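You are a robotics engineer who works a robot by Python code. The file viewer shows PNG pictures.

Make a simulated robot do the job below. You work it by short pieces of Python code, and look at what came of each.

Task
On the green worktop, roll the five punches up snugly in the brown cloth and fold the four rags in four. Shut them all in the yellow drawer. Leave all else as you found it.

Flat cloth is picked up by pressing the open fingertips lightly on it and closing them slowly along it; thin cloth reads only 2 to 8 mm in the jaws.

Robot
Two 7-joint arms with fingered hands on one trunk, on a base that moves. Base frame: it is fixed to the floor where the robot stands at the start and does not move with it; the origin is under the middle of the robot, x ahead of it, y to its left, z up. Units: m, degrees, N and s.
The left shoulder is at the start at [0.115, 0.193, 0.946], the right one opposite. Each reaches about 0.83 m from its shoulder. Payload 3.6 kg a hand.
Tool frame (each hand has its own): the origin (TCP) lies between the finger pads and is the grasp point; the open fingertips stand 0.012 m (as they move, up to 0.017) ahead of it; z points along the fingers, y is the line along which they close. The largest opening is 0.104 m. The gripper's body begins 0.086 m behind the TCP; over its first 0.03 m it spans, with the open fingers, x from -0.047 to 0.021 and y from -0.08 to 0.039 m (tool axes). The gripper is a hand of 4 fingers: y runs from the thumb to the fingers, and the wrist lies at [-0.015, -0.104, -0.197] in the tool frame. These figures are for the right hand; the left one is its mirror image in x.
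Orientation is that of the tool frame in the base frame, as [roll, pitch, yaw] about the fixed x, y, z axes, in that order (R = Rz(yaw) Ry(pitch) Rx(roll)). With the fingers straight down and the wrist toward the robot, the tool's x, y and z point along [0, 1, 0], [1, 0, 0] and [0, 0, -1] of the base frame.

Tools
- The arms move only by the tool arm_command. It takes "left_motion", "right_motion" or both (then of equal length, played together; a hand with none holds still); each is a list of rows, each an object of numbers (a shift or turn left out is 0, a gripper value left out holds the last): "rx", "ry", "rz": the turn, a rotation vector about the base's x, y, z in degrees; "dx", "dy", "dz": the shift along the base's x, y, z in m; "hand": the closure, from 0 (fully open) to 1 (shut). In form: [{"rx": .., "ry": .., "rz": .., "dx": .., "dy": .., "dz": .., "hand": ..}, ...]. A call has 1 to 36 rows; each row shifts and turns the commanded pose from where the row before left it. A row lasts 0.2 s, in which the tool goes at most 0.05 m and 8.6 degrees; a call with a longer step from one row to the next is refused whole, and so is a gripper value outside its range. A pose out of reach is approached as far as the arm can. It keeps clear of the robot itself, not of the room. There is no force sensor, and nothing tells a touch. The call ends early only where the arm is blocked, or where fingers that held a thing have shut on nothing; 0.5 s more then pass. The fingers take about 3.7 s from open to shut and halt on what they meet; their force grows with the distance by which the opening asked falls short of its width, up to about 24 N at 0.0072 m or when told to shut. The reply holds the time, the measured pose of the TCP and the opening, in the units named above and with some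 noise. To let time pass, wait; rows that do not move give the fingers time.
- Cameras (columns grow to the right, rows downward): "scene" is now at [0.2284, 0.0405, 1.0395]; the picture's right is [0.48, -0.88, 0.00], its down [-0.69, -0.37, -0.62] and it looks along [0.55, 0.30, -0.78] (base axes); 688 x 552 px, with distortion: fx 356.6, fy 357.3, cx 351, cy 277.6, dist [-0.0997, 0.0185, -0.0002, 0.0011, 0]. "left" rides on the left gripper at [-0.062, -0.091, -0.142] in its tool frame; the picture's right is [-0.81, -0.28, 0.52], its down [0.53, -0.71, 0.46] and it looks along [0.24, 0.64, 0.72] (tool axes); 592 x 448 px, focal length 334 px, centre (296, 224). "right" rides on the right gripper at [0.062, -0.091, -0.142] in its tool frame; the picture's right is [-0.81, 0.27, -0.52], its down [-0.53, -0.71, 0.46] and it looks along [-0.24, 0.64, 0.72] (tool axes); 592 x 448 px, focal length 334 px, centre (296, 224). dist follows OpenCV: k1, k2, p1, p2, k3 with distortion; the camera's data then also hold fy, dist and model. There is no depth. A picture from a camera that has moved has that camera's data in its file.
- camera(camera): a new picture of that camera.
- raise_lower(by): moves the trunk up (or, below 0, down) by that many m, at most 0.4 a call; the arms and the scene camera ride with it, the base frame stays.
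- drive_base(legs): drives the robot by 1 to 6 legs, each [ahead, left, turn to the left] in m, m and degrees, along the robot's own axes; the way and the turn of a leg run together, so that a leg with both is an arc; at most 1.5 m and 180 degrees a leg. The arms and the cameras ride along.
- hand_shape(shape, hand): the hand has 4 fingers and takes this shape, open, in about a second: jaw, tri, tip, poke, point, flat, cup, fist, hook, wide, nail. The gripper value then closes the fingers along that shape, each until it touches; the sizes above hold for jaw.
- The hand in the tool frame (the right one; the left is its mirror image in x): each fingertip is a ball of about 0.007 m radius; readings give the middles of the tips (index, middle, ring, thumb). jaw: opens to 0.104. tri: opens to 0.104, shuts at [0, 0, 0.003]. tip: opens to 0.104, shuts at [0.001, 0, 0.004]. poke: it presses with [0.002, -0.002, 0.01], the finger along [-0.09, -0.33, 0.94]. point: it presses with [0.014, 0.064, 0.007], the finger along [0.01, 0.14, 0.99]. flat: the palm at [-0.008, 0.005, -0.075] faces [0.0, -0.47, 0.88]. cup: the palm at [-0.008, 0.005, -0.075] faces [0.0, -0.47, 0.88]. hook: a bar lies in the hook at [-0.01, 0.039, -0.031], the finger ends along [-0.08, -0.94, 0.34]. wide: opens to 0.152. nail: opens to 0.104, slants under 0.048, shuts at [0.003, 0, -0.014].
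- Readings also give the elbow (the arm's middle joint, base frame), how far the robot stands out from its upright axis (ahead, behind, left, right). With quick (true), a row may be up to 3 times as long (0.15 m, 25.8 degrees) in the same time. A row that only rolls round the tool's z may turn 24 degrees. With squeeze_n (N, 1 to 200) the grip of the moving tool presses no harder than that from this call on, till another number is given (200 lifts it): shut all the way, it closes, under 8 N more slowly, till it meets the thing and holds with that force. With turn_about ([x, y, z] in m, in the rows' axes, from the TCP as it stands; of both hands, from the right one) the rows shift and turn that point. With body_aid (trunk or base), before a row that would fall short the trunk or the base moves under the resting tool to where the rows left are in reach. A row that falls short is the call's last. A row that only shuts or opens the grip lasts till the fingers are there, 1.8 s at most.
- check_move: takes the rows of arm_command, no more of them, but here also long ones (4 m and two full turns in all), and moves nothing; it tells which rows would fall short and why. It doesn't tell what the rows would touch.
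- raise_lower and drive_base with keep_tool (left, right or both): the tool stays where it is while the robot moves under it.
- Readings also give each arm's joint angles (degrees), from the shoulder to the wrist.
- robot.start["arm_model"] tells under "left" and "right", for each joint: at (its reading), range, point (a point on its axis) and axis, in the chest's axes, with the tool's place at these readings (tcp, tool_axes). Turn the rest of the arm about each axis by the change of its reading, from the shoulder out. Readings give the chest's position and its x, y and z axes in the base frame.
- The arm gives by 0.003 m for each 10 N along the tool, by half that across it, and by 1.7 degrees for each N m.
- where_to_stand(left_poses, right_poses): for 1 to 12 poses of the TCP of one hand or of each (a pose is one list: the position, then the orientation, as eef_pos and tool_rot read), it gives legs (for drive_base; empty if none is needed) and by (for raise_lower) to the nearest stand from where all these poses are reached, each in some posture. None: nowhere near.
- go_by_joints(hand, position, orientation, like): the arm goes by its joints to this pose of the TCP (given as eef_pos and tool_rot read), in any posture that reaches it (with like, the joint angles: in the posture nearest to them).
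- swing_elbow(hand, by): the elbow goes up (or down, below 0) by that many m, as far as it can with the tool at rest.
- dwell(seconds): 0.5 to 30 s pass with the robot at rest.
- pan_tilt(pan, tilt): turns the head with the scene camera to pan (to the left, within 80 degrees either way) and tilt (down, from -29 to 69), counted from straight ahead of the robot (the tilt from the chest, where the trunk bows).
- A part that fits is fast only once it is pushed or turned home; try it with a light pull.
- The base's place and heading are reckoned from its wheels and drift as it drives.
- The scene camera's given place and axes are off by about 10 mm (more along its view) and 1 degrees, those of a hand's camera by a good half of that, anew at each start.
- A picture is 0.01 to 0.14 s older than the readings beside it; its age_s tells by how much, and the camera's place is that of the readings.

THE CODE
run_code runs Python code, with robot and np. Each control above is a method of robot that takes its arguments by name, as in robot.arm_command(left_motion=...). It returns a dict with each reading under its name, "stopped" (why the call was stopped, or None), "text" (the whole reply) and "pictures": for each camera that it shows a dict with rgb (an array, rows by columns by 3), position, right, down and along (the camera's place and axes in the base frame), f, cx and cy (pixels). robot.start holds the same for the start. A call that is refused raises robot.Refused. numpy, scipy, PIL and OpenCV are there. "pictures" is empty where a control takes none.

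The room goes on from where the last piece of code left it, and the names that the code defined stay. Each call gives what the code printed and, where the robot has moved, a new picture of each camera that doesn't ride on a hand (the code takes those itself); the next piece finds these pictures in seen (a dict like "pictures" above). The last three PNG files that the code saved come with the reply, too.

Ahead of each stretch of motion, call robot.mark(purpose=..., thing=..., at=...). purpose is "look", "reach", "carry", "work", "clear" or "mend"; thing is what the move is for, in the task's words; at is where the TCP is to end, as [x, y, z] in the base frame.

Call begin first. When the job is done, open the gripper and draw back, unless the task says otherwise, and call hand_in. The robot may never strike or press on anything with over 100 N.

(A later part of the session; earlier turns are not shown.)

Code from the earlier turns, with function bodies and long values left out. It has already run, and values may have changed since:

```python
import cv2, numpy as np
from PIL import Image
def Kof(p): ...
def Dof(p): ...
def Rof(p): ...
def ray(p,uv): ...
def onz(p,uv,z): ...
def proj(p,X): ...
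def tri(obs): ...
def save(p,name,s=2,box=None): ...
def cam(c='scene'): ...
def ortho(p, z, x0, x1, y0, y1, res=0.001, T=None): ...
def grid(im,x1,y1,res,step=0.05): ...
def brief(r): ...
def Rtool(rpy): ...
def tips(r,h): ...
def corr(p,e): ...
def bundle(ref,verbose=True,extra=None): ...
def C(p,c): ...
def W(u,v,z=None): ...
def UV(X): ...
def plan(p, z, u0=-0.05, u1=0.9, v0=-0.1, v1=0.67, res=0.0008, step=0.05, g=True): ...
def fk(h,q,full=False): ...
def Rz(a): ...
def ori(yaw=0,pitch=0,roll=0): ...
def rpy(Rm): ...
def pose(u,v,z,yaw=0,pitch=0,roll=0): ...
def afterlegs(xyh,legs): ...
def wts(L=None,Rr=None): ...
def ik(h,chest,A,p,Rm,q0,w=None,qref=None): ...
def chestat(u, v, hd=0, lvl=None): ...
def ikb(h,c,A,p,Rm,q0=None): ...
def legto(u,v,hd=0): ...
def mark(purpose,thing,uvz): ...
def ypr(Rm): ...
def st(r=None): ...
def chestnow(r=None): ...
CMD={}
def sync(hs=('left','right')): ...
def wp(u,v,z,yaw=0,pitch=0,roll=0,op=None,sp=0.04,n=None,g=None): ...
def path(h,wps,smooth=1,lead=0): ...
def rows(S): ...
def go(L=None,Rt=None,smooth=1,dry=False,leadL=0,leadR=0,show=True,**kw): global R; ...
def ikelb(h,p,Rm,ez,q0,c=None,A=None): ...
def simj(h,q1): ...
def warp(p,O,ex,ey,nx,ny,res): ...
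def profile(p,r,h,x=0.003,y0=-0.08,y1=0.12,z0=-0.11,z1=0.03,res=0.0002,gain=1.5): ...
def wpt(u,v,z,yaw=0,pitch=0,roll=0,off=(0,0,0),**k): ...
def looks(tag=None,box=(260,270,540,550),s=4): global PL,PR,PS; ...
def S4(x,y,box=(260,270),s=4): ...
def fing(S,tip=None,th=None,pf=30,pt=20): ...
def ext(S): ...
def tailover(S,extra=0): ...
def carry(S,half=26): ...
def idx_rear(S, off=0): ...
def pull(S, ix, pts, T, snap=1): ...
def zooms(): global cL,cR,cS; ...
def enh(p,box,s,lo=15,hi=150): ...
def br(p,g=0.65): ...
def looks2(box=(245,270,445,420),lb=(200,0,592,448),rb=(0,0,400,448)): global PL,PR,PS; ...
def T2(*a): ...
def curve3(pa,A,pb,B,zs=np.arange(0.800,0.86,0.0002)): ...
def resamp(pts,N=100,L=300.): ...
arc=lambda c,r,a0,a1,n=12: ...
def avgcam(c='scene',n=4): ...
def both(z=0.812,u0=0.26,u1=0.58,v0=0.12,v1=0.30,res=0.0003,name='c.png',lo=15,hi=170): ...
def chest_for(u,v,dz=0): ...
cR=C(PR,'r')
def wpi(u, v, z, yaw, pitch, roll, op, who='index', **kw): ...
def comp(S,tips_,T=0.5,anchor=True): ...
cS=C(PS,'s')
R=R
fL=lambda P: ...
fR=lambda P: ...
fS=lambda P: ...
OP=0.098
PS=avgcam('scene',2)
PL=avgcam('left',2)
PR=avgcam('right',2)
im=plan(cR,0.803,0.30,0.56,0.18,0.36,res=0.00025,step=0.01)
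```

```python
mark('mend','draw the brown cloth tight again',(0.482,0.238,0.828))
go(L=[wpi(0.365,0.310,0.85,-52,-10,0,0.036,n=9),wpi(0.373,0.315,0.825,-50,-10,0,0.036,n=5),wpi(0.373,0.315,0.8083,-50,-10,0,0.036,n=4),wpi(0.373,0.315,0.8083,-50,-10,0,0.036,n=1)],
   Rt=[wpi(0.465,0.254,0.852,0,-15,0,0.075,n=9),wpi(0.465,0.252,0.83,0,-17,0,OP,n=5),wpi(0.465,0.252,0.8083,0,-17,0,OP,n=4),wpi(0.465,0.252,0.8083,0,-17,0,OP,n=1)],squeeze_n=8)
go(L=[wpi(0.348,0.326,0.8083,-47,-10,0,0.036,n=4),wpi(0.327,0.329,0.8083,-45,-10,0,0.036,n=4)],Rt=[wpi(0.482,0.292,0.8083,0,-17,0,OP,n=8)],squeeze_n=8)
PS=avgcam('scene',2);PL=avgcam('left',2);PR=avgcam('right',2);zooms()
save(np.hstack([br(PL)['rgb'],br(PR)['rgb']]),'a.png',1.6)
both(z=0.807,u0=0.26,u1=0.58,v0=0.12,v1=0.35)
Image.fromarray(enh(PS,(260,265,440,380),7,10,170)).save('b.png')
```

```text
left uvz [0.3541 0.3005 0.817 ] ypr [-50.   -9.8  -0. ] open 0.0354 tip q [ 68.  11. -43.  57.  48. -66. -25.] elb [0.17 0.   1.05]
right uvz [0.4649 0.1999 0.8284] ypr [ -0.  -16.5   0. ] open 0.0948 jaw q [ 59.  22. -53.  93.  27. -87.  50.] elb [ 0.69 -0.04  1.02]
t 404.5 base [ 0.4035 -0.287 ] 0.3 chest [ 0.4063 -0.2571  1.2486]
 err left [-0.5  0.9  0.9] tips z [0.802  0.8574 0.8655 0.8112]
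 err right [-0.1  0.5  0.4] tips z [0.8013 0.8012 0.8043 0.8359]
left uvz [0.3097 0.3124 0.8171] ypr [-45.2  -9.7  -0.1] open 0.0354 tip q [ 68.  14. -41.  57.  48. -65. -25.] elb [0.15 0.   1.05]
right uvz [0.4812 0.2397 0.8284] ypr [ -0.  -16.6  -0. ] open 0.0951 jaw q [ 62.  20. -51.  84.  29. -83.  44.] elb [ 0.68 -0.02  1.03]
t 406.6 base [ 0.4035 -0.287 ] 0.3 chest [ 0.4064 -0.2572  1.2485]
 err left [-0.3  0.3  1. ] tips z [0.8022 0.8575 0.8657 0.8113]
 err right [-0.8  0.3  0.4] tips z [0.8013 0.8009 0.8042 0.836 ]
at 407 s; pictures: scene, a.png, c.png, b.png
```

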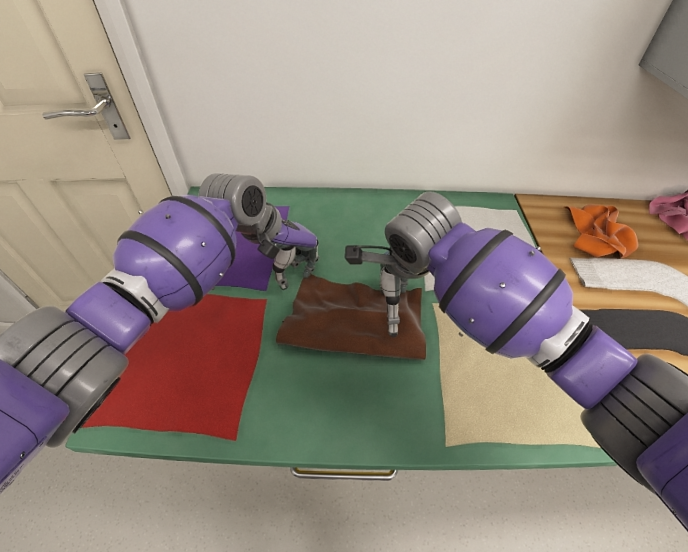

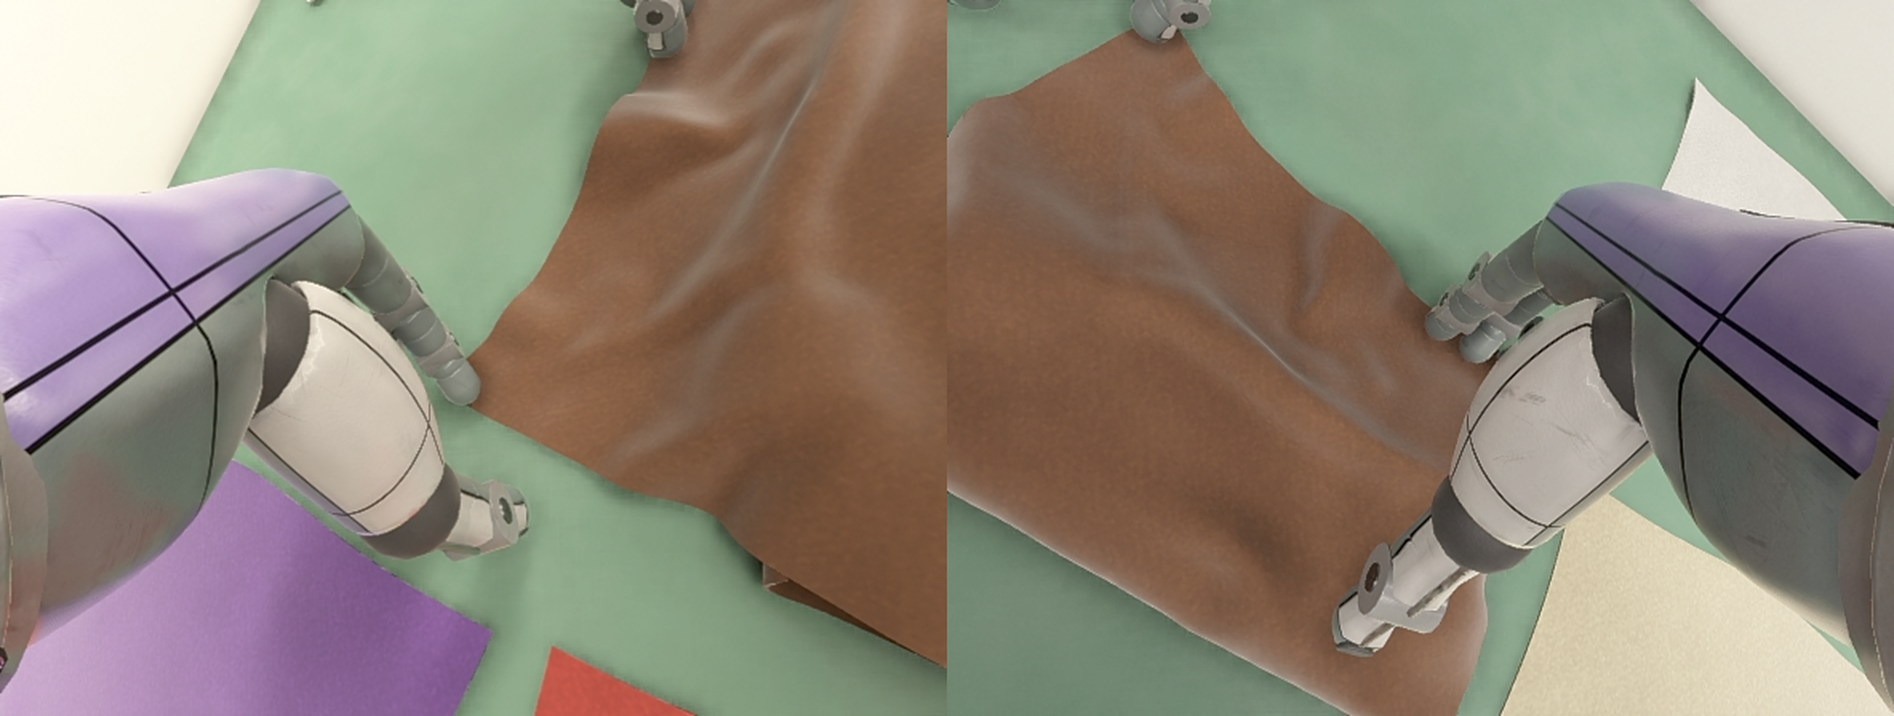

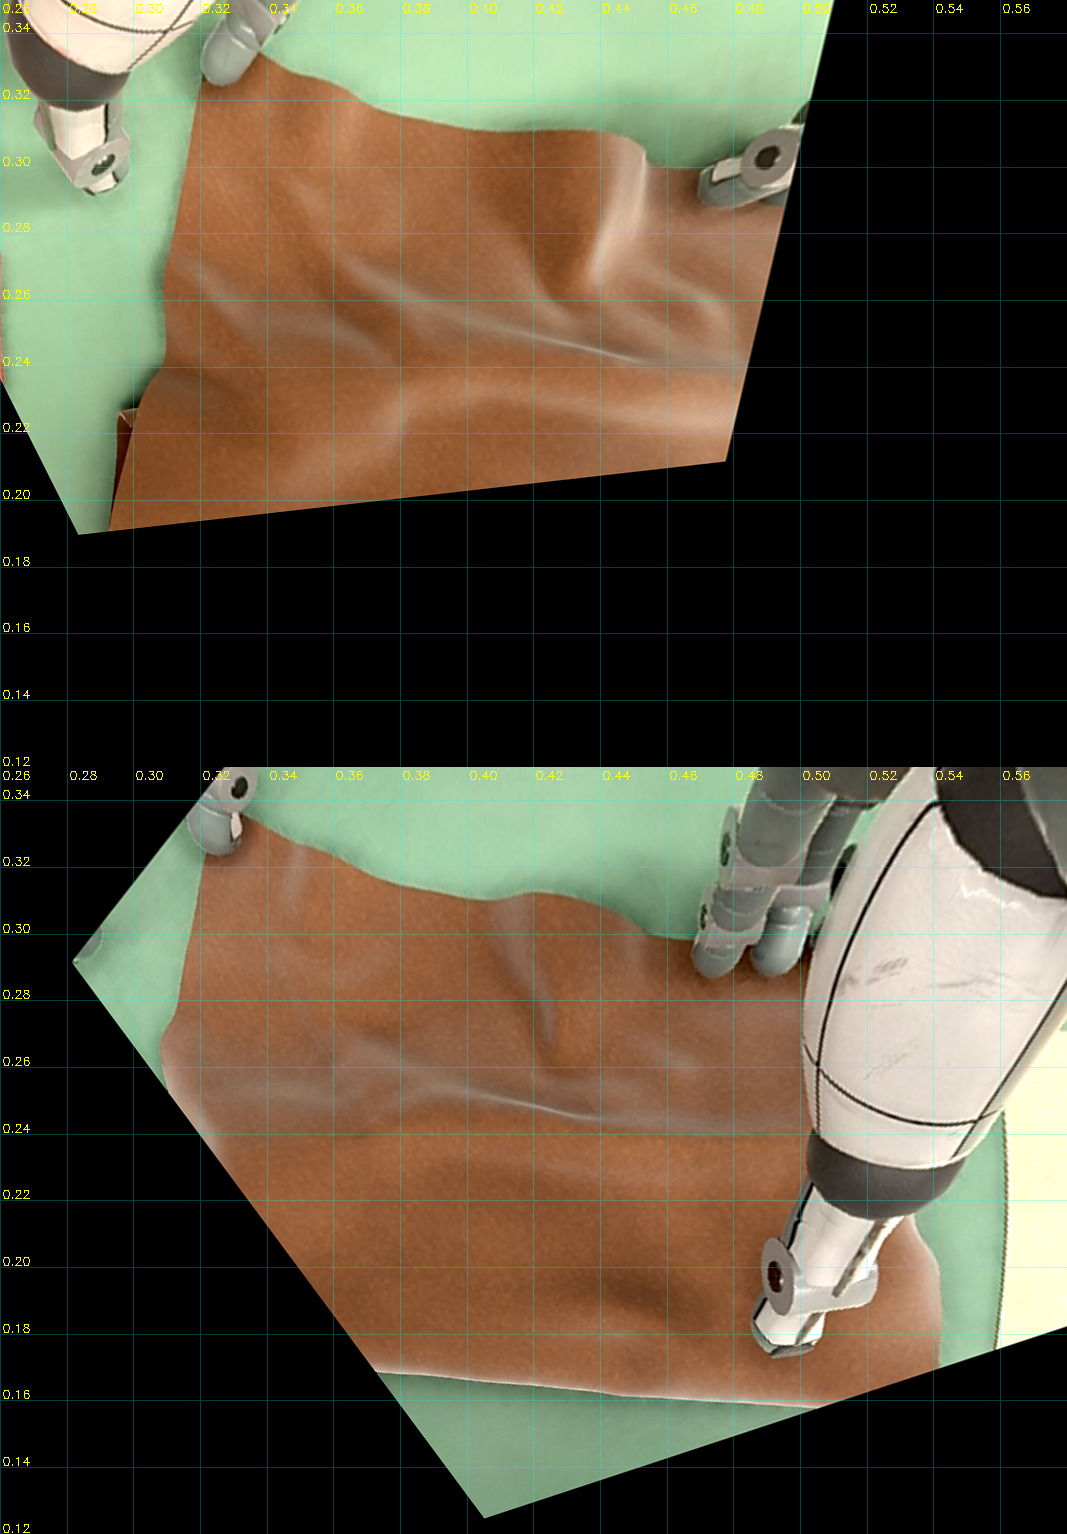

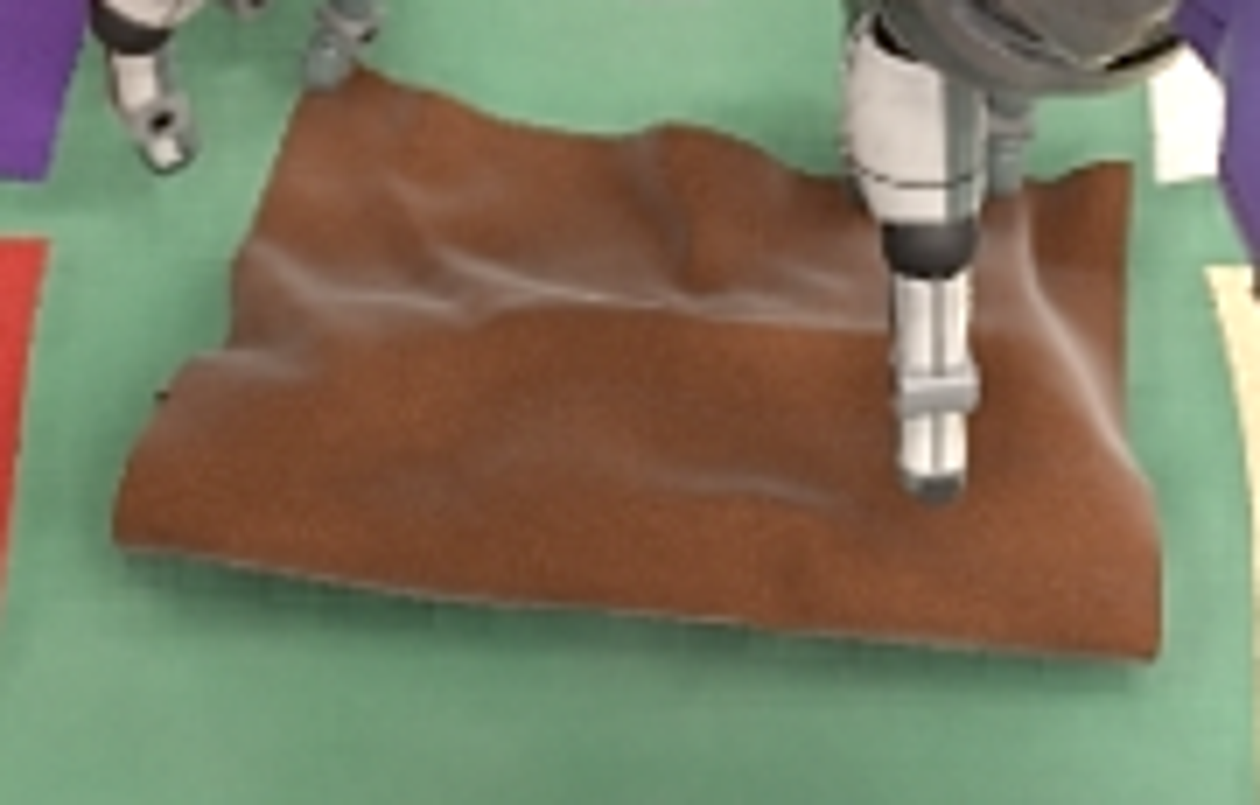

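```python
go(L=[wpi(0.322,0.338,0.8083,-42,-10,0,0.036,n=5)],Rt=[wpi(0.488,0.311,0.8083,0,-17,0,OP,n=5)],squeeze_n=8)
PS=avgcam('scene',2);PL=avgcam('left',2);PR=avgcam('right',2);zooms()
save(np.hstack([br(PL)['rgb'],br(PR)['rgb']]),'a.png',1.6)
both(z=0.807,u0=0.26,u1=0.58,v0=0.14,v1=0.36)
Image.fromarray(enh(PS,(260,260,440,375),7,10,170)).save('b.png')
```

```text
left uvz [0.3052 0.3204 0.817 ] ypr [-42.2  -9.8  -0. ] open 0.0354 tip q [ 69.  14. -40.  54.  47. -64. -23.] elb [0.16 0.   1.05]
right uvz [0.4878 0.2584 0.8281] ypr [ -0.  -16.7  -0. ] open 0.0945 jaw q [ 64.  19. -51.  78.  30. -81.  42.] elb [ 0.68 -0.02  1.03]
t 408.3 base [ 0.4035 -0.287 ] 0.3 chest [ 0.4064 -0.2572  1.2485]
 err left [-0.8  0.3  0.9] tips z [0.802  0.8574 0.8655 0.8112]
 err right [-0.2 -0.1  0.1] tips z [0.8009 0.802  0.8038 0.8358]
at 408 s; pictures: scene, a.png, c.png, b.png
```

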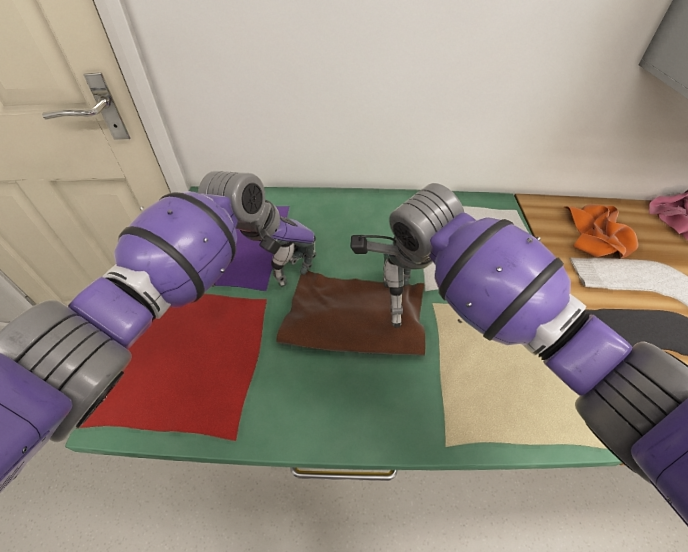

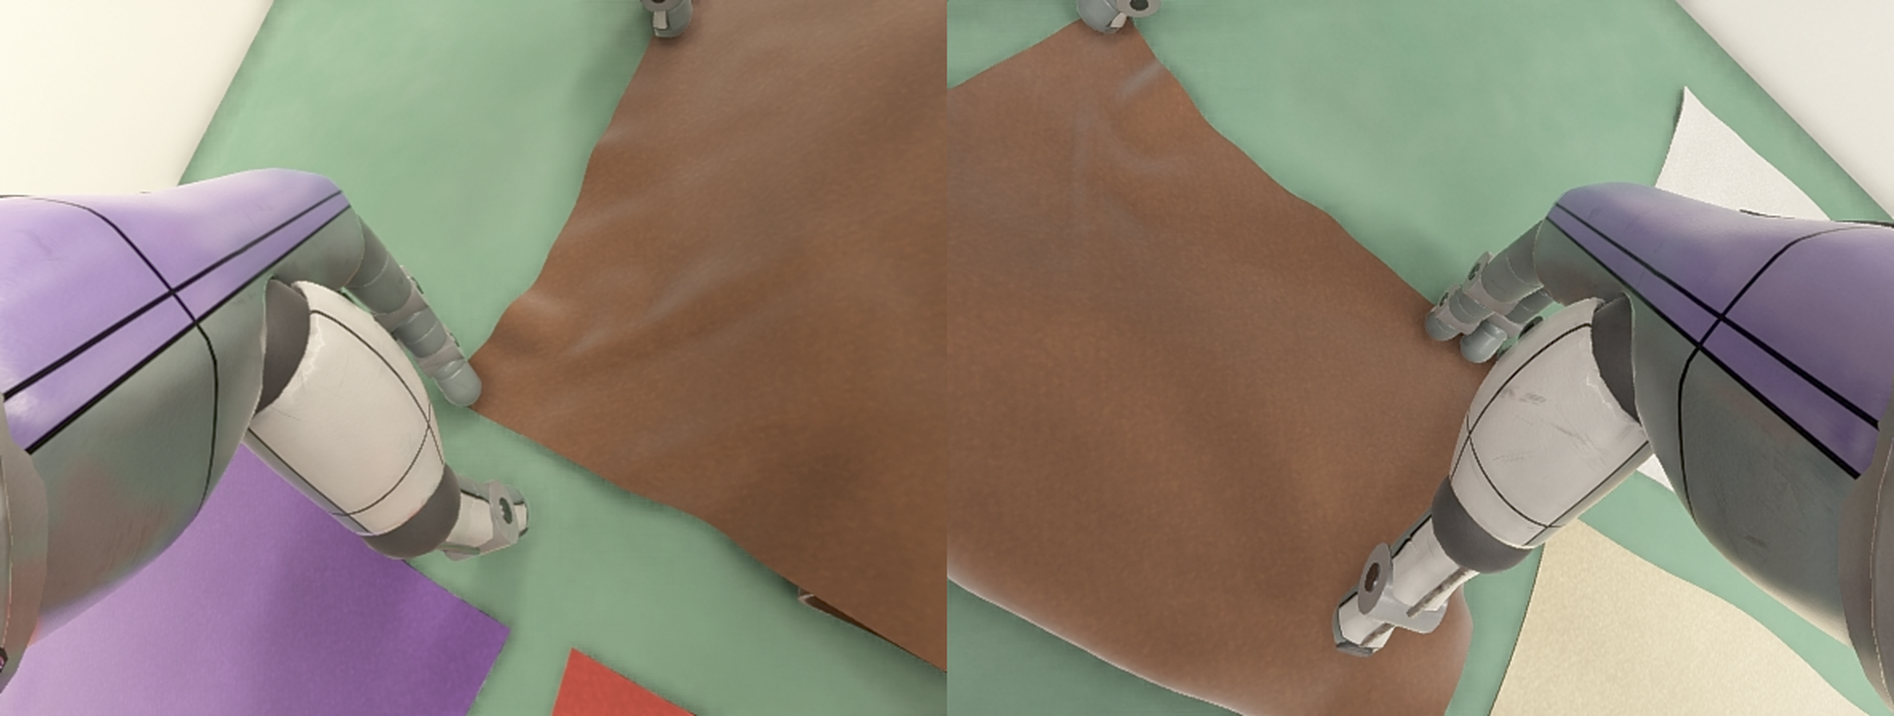

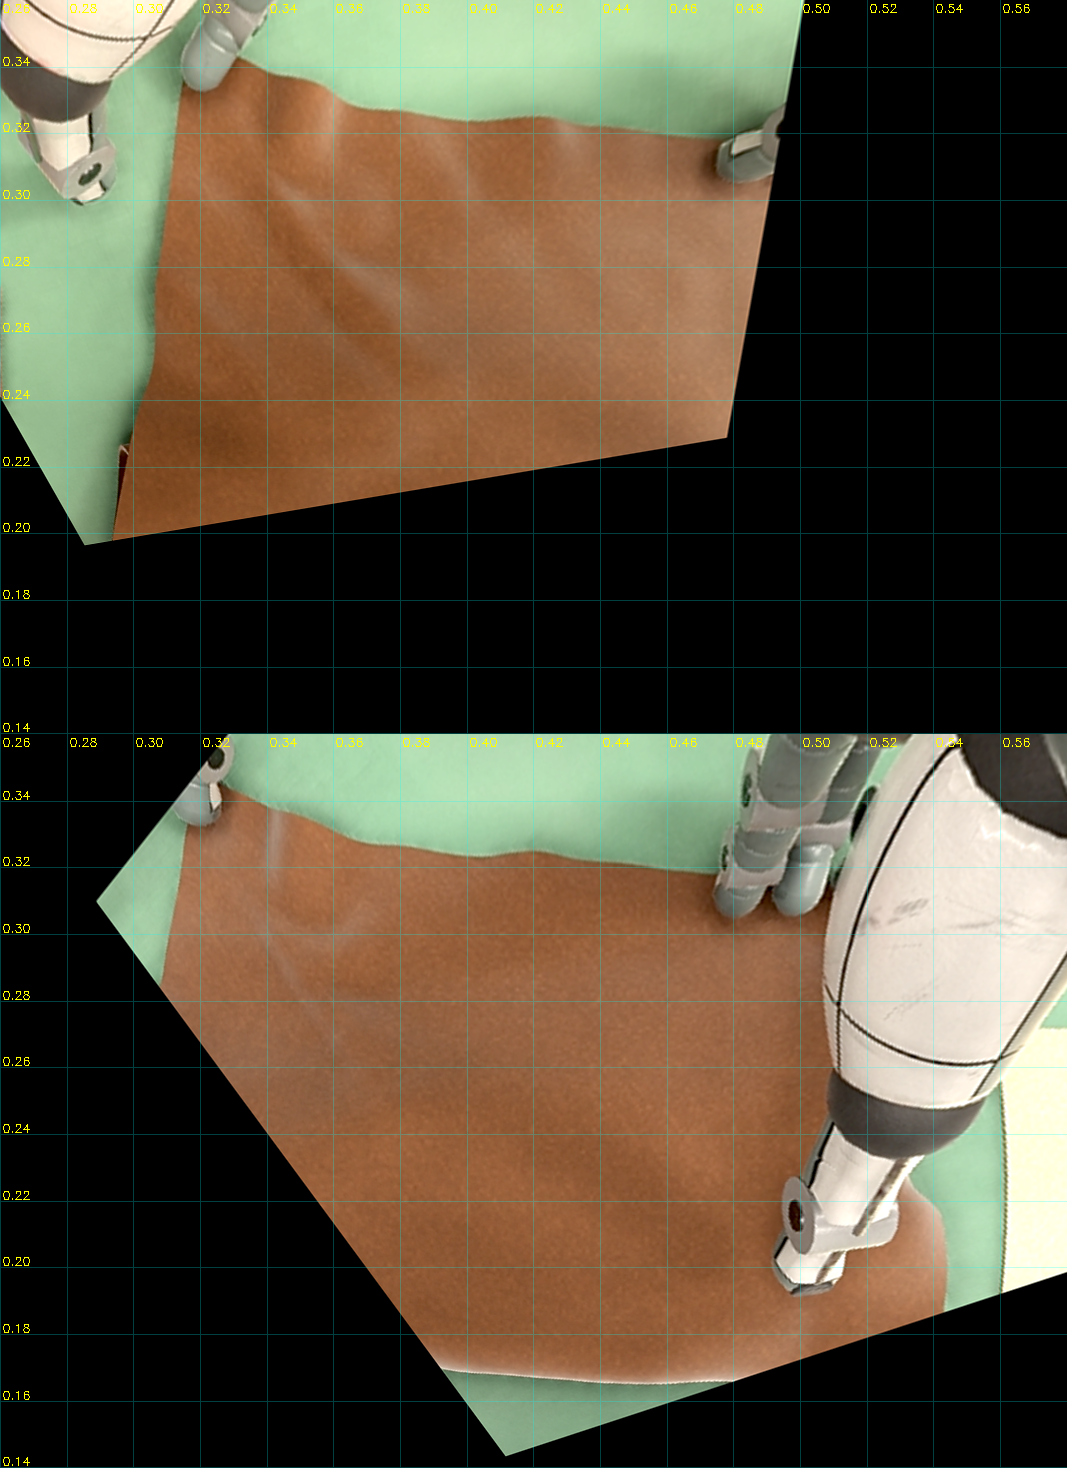

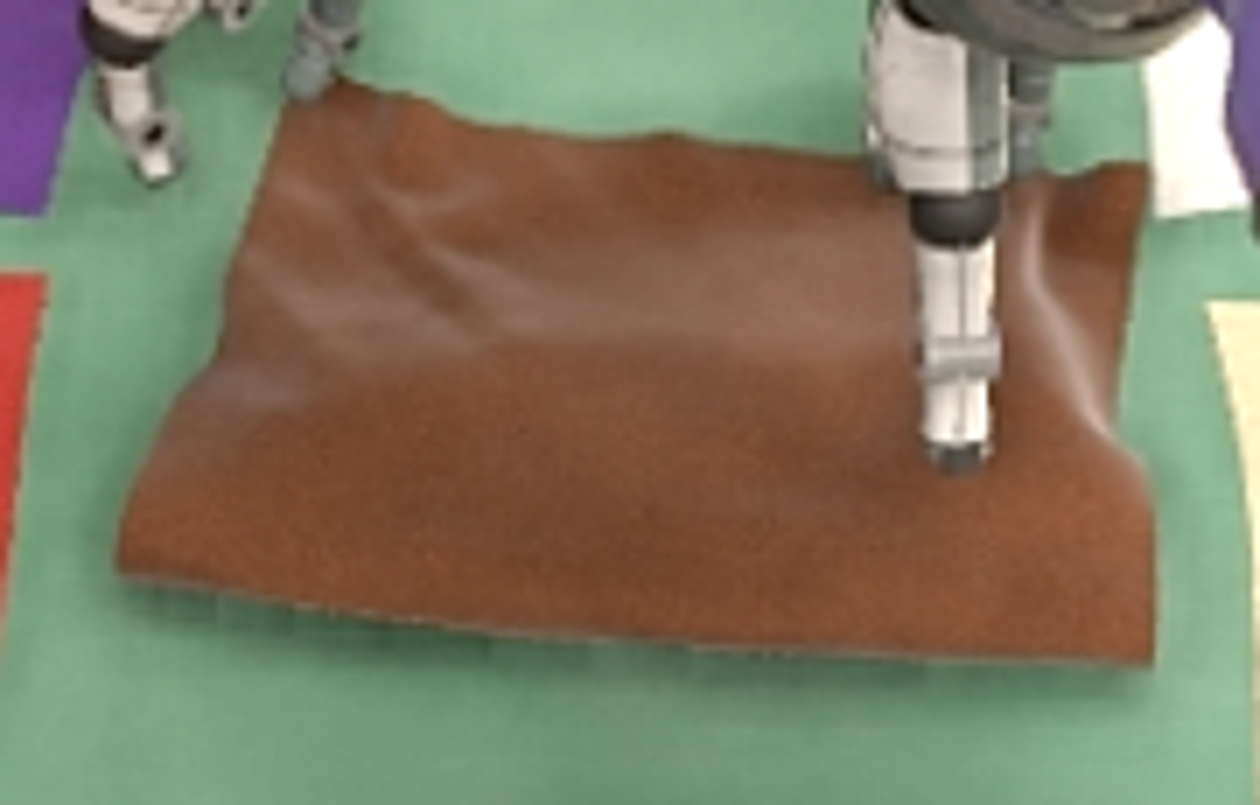

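```python
mark('reach','ends of the rolled brown cloth',(0.515,0.199,0.8125))
go(L=[wpi(0.322,0.336,0.835,-40,-8,0,0.036,n=2),wp(0.312,0.25,0.868,-12,0,op=0.05,n=6),wp(0.32,0.206,0.862,-3,0,op=0.07,n=3)],
   Rt=[wpi(0.488,0.309,0.828,0,-15,0,OP,n=2),wp(0.503,0.225,0.866,0,-4,op=0.092,n=6),wp(0.515,0.199,0.862,0,0,op=0.088,n=3)],squeeze_n=8)
R=robot.hand_shape(shape='jaw',hand='left');sync(['left']);CMD['left'][2]=0
st()
PS=avgcam('scene',2);PL=avgcam('left',3);PR=avgcam('right',3);zooms()
save(np.hstack([br(PL)['rgb'],br(PR)['rgb']]),'a.png',1.6)
both(z=0.807,u0=0.26,u1=0.58,v0=0.14,v1=0.36)
Image.fromarray(enh(PS,(260,260,440,375),7,10,170)).save('b.png')
```

```text
left uvz [0.3184 0.2066 0.8621] ypr [-2.9 -0.1 -0.1] open 0.0696 tip q [ 43.  22. -37. 109.   9. -83.  38.] elb [ 0.12 -0.1   0.98]
right uvz [0.5154 0.1992 0.8614] ypr [-0.1  0.1 -0. ] open 0.0864 jaw q [ 51.  34. -51. 112.  15. -81.  55.] elb [ 0.76 -0.08  1.02]
t 411.0 base [ 0.4035 -0.287 ] 0.3 chest [ 0.4064 -0.2568  1.2488]
 err left [-1.6  0.6  0.1] tips z [0.8508 0.9025 0.9103 0.8519]
 err right [ 0.4  0.2 -0.6] tips z [0.8502 0.8503 0.8545 0.8507]
left uvz [0.3184 0.2064 0.8621] ypr [-3.1  0.1 -0.1] open 0.094 jaw q [ 43.  22. -37. 109.   9. -83.  38.] elb [ 0.12 -0.11  0.98]
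right uvz [0.5153 0.1989 0.8614] ypr [-0.2 -0.   0. ] open 0.0864 jaw q [ 51.  34. -51. 112.  15. -81.  55.] elb [ 0.76 -0.08  1.02]
t 411.9 base [ 0.4035 -0.287 ] 0.3 chest [ 0.4063 -0.2568  1.2488]
at 417 s; pictures: scene, a.png, c.png, b.png
```

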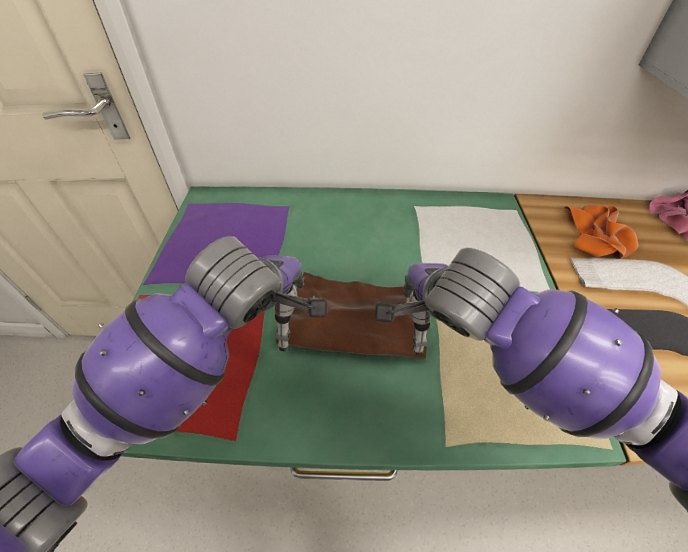

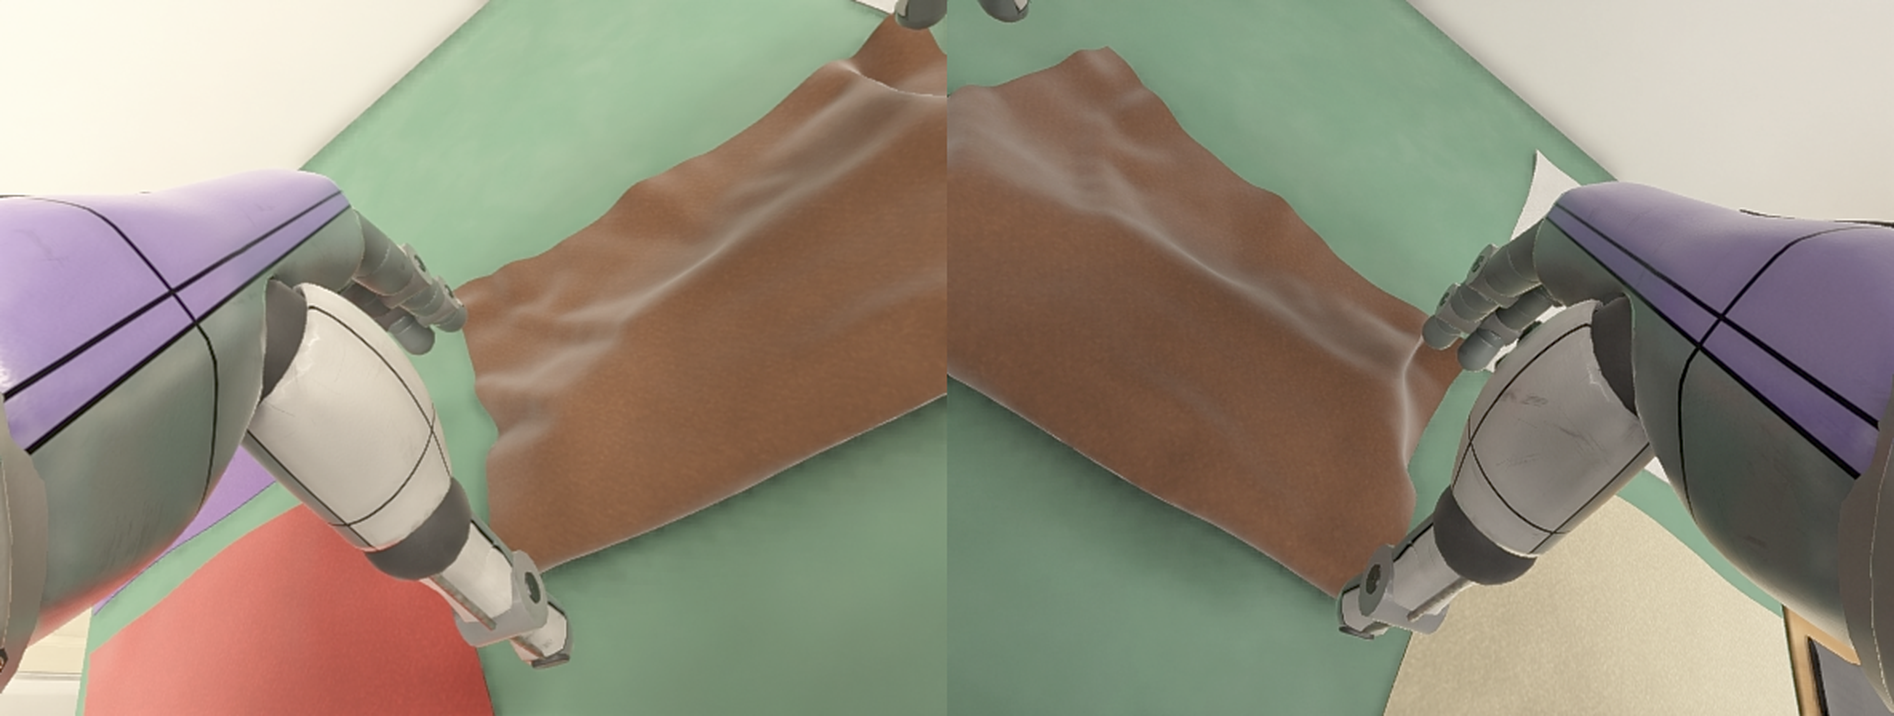

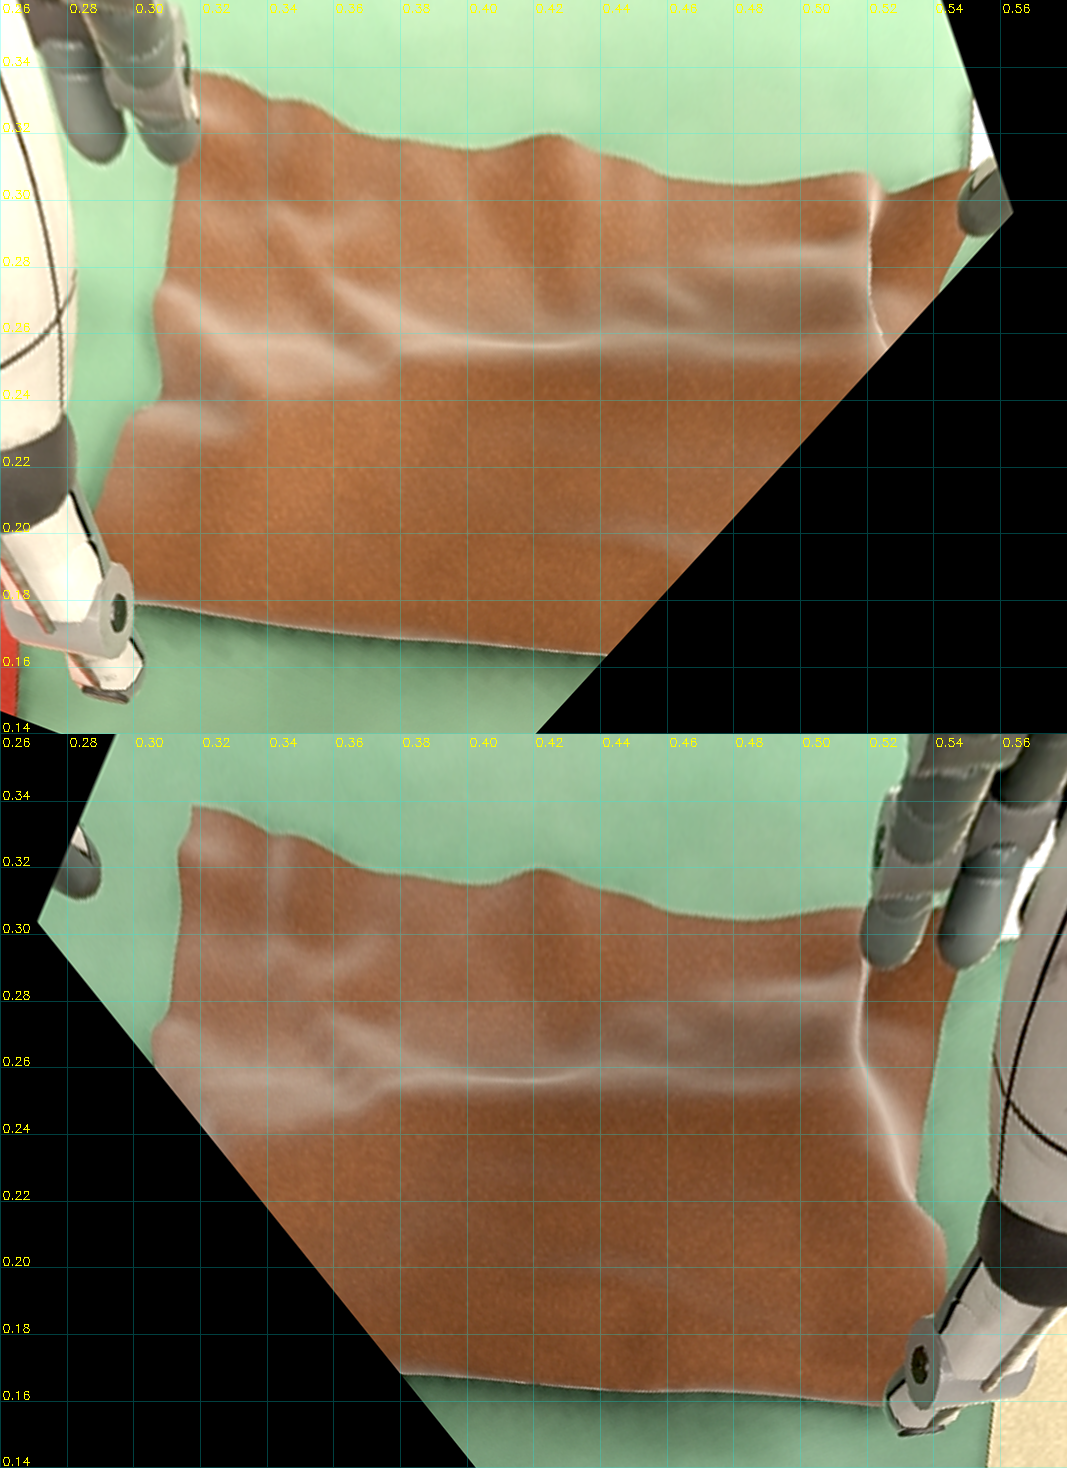

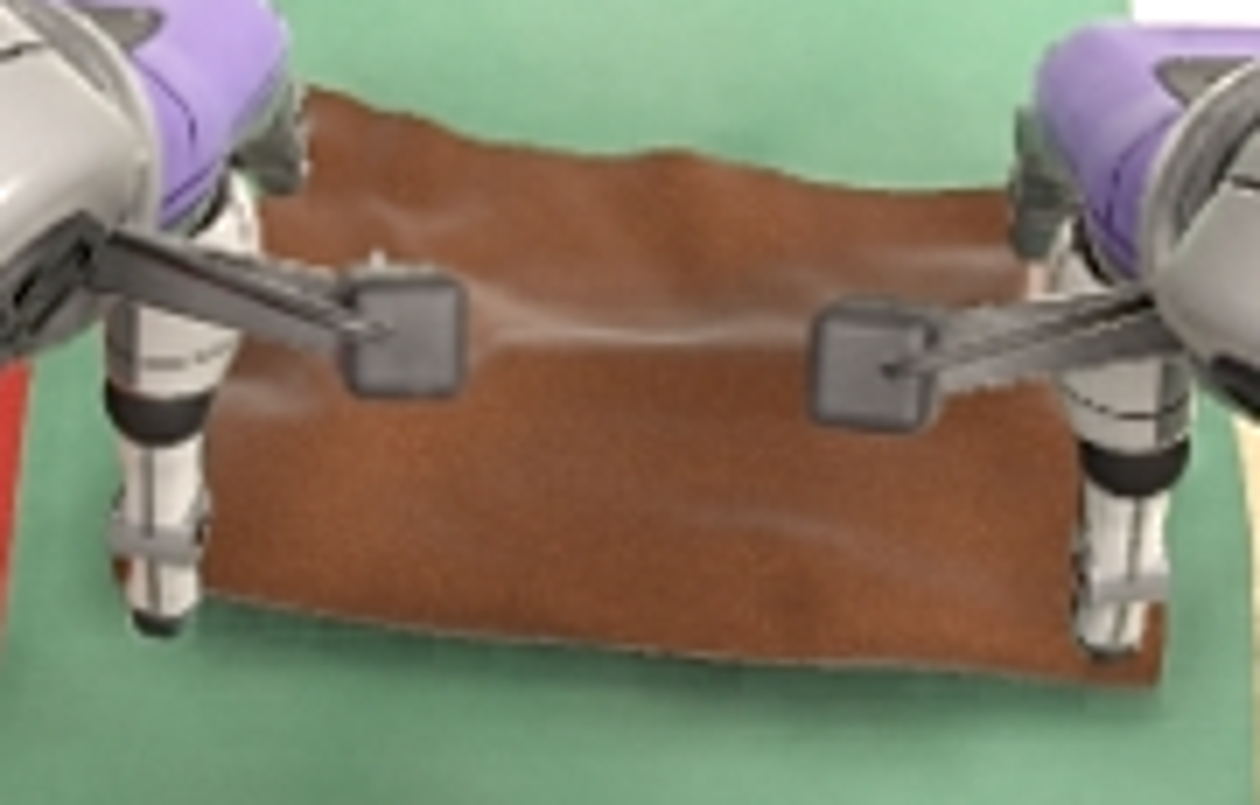

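```python
go(L=[wp(0.322,0.2055,0.835,-5,0,op=0.07,n=4),wp(0.322,0.2055,0.8122,-5,0,op=0.066,n=5)],
   Rt=[wp(0.513,0.197,0.835,-2,0,op=0.086,n=4),wp(0.513,0.197,0.8122,-2,0,op=0.086,n=5)],squeeze_n=8)
print(R['left_fingertips'],R['right_fingertips'])
go(L=[wp(0.323,0.208,0.8124,-5,0,op=0.03,n=9),wp(0.324,0.209,0.8128,-5,0,g=1,n=9),wp(0.324,0.209,0.8128,-5,0,g=1,n=1)],
   Rt=[wp(0.512,0.200,0.8124,-2,0,op=0.04,n=9),wp(0.510,0.202,0.8128,-2,0,g=1,n=9),wp(0.510,0.202,0.8128,-2,0,g=1,n=1)],squeeze_n=8)
print(R['left_fingertips'],R['right_fingertips'])
PS=cam('scene');PL=cam('left');PR=cam('right');zooms()
save(np.hstack([br(PL)['rgb'],br(PR)['rgb']]),'a.png',1.6)
Image.fromarray(enh(PS,(260,260,440,375),7,10,170)).save('b.png')
```

```text
left uvz [0.3225 0.2057 0.8126] ypr [-5.1  0.2 -0.1] open 0.0661 jaw q [ 40.  21. -39. 102.   7. -73.  38.] elb [ 0.12 -0.12  0.97]
right uvz [0.513  0.1968 0.8122] ypr [-1.8  0.1 -0. ] open 0.0835 jaw q [ 48.  32. -54. 106.  10. -74.  58.] elb [ 0.75 -0.09  1.  ]
t 422.0 base [ 0.4035 -0.287 ] 0.3 chest [ 0.4063 -0.2571  1.2486]
 err left [0.5 0.2 0.4] tips z [0.8017 0.8015 0.8068 0.8024]
 err right [-0.  -0.2  0. ] tips z [0.802  0.8013 0.8056 0.8018]
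[[-0.0056, 0.039, 0.004], [0.0117, 0.0398, 0.0043], [0.0276, 0.0409, -0.001], [0.0004, -0.041, 0.0031]] [[0.0061, 0.0506, 0.0033], [-0.0106, 0.0498, 0.004], [-0.0263, 0.0504, -0.0003], [-0.0005, -0.0506, 0.0033]]
left uvz [0.3243 0.2086 0.813 ] ypr [-5.   0.1 -0.1] open 0.0122 jaw q [ 40.  21. -39. 102.   7. -74.  37.] elb [ 0.12 -0.12  0.97]
right uvz [0.5097 0.2022 0.8116] ypr [-1.9  0.1 -0. ] open 0.0125 jaw q [ 49.  32. -54. 104.  10. -74.  58.] elb [ 0.74 -0.09  1.  ]
t 429.8 base [ 0.4035 -0.287 ] 0.3 chest [ 0.4064 -0.2569  1.2486]
 err left [ 0.3 -0.4  0.2] tips z [0.8028 0.8033 0.8056 0.8049]
 err right [-0.3  0.2 -1.2] tips z [0.8016 0.8021 0.8042 0.8043]
[[-0.0055, 0.0133, 0.0032], [0.0099, 0.0124, 0.0027], [0.027, 0.0102, 0.0005], [-0.0002, -0.0078, 0.0011]] [[0.0066, 0.011, 0.003], [-0.0111, 0.0127, 0.0025], [-0.0267, 0.0115, 0.0004], [0.0004, -0.0046, 0.0003]]
at 432 s; pictures: scene, a.png, b.png
```

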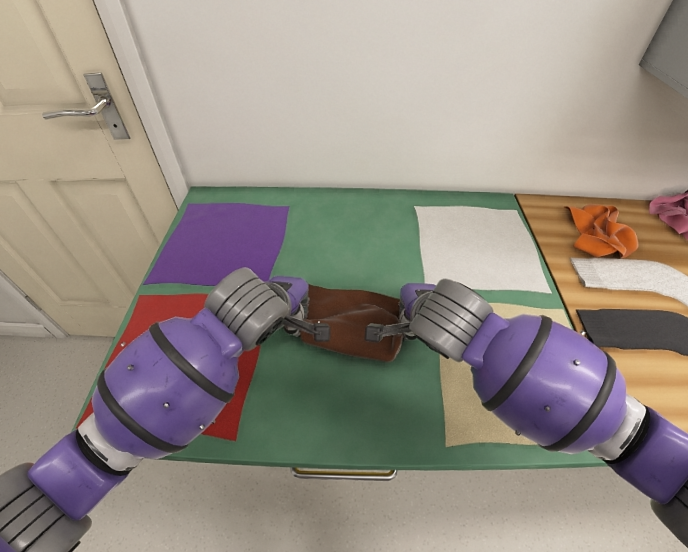

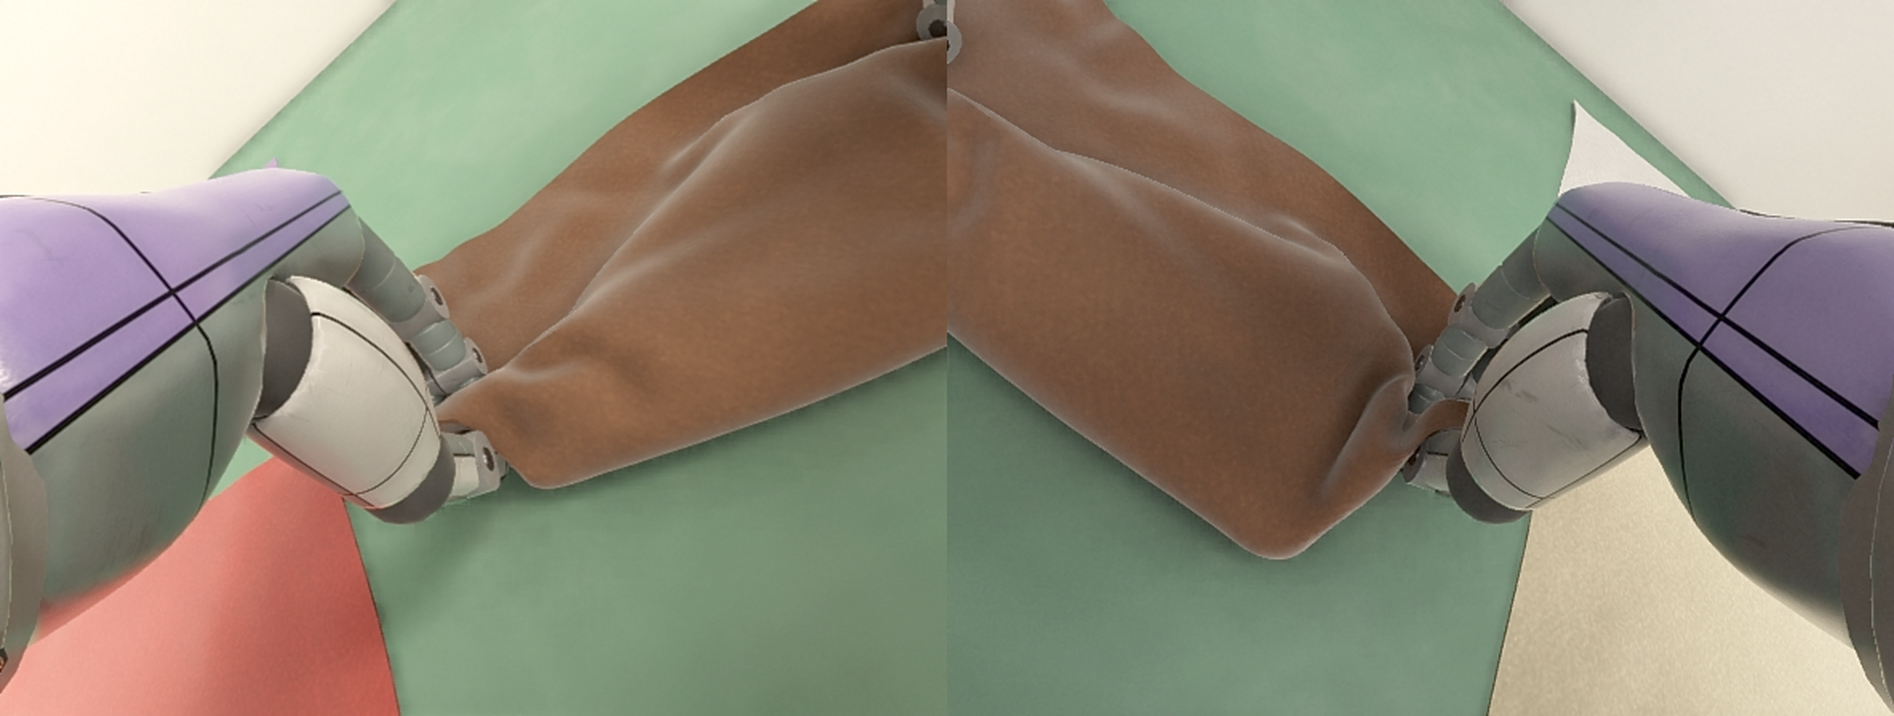

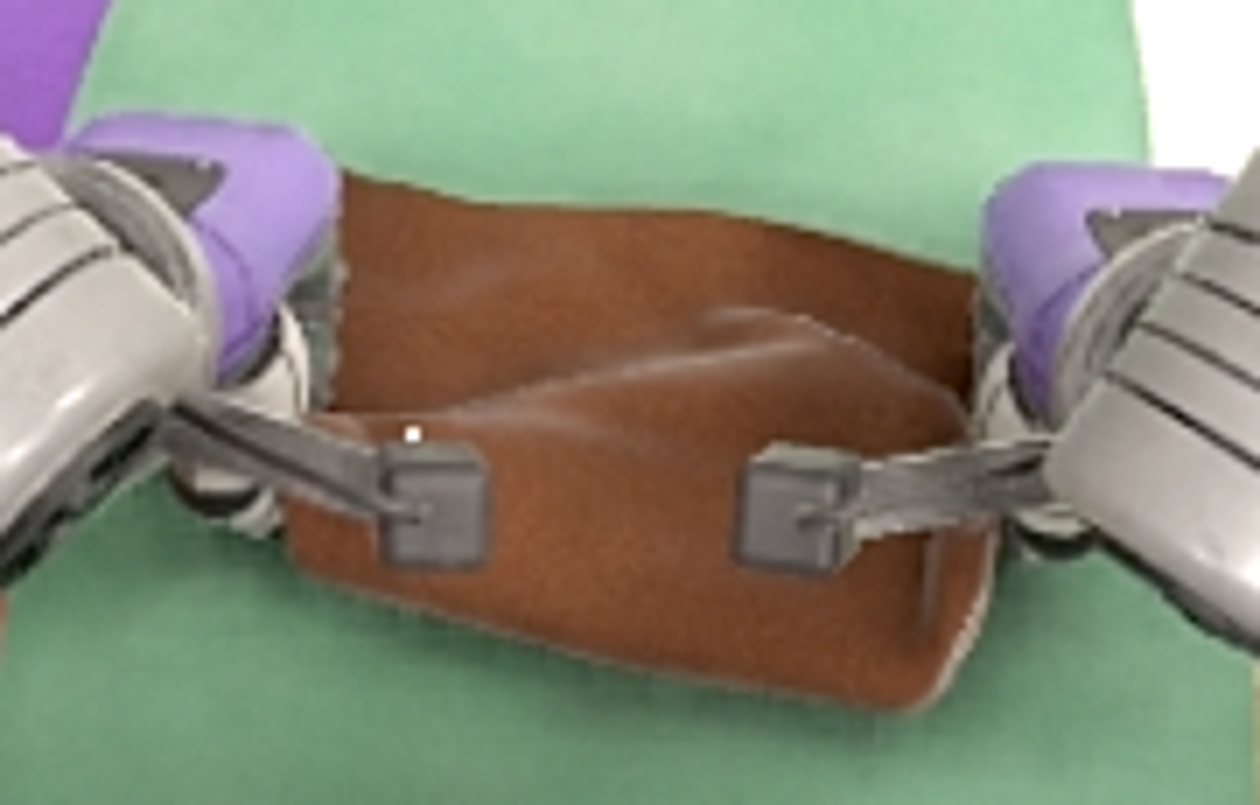

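```python
mark('work','lift the roll and lay it on its tail',(0.505,0.197,0.848))
go(L=[wp(0.324,0.209,0.8135,-5,0,g=1,n=2),wp(0.328,0.205,0.848,-4,0,g=1,n=8)],
   Rt=[wp(0.510,0.202,0.8135,-2,0,g=1,n=2),wp(0.505,0.198,0.848,-2,0,g=1,n=8)],squeeze_n=14)
print(R['left_fingertips'],R['right_fingertips'])
PS=cam('scene');PL=cam('left');PR=cam('right');zooms()
save(np.hstack([br(PL)['rgb'],br(PR)['rgb']]),'a.png',1.6)
Image.fromarray(enh(PS,(260,260,440,375),7,10,170)).save('b.png')
```

```text
left uvz [0.3286 0.2057 0.8469] ypr [-4.   0.2  0.3] open 0.0046 jaw q [ 42.  20. -38. 107.   7. -80.  38.] elb [ 0.12 -0.11  0.97]
right uvz [0.5048 0.1982 0.8467] ypr [-1.8 -0.   0. ] open 0.0061 jaw q [ 50.  32. -52. 110.  12. -81.  57.] elb [ 0.74 -0.08  1.01]
t 435.1 base [ 0.4035 -0.287 ] 0.3 chest [ 0.4064 -0.2566  1.2485]
 err left [ 0.6  0.7 -1.1] tips z [0.8351 0.8372 0.8398 0.8379]
 err right [-0.2  0.2 -1.3] tips z [0.8362 0.8372 0.839  0.8396]
[[-0.0049, 0.0108, 0.0049], [0.0114, 0.0087, 0.0027], [0.027, 0.0046, 0.0], [-0.0003, -0.0055, 0.002]] [[0.0052, 0.0104, 0.0035], [-0.0113, 0.0078, 0.0025], [-0.0273, 0.0057, 0.0007], [-0.0003, -0.0011, 0.0001]]
at 437 s; pictures: scene, a.png, b.png
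```

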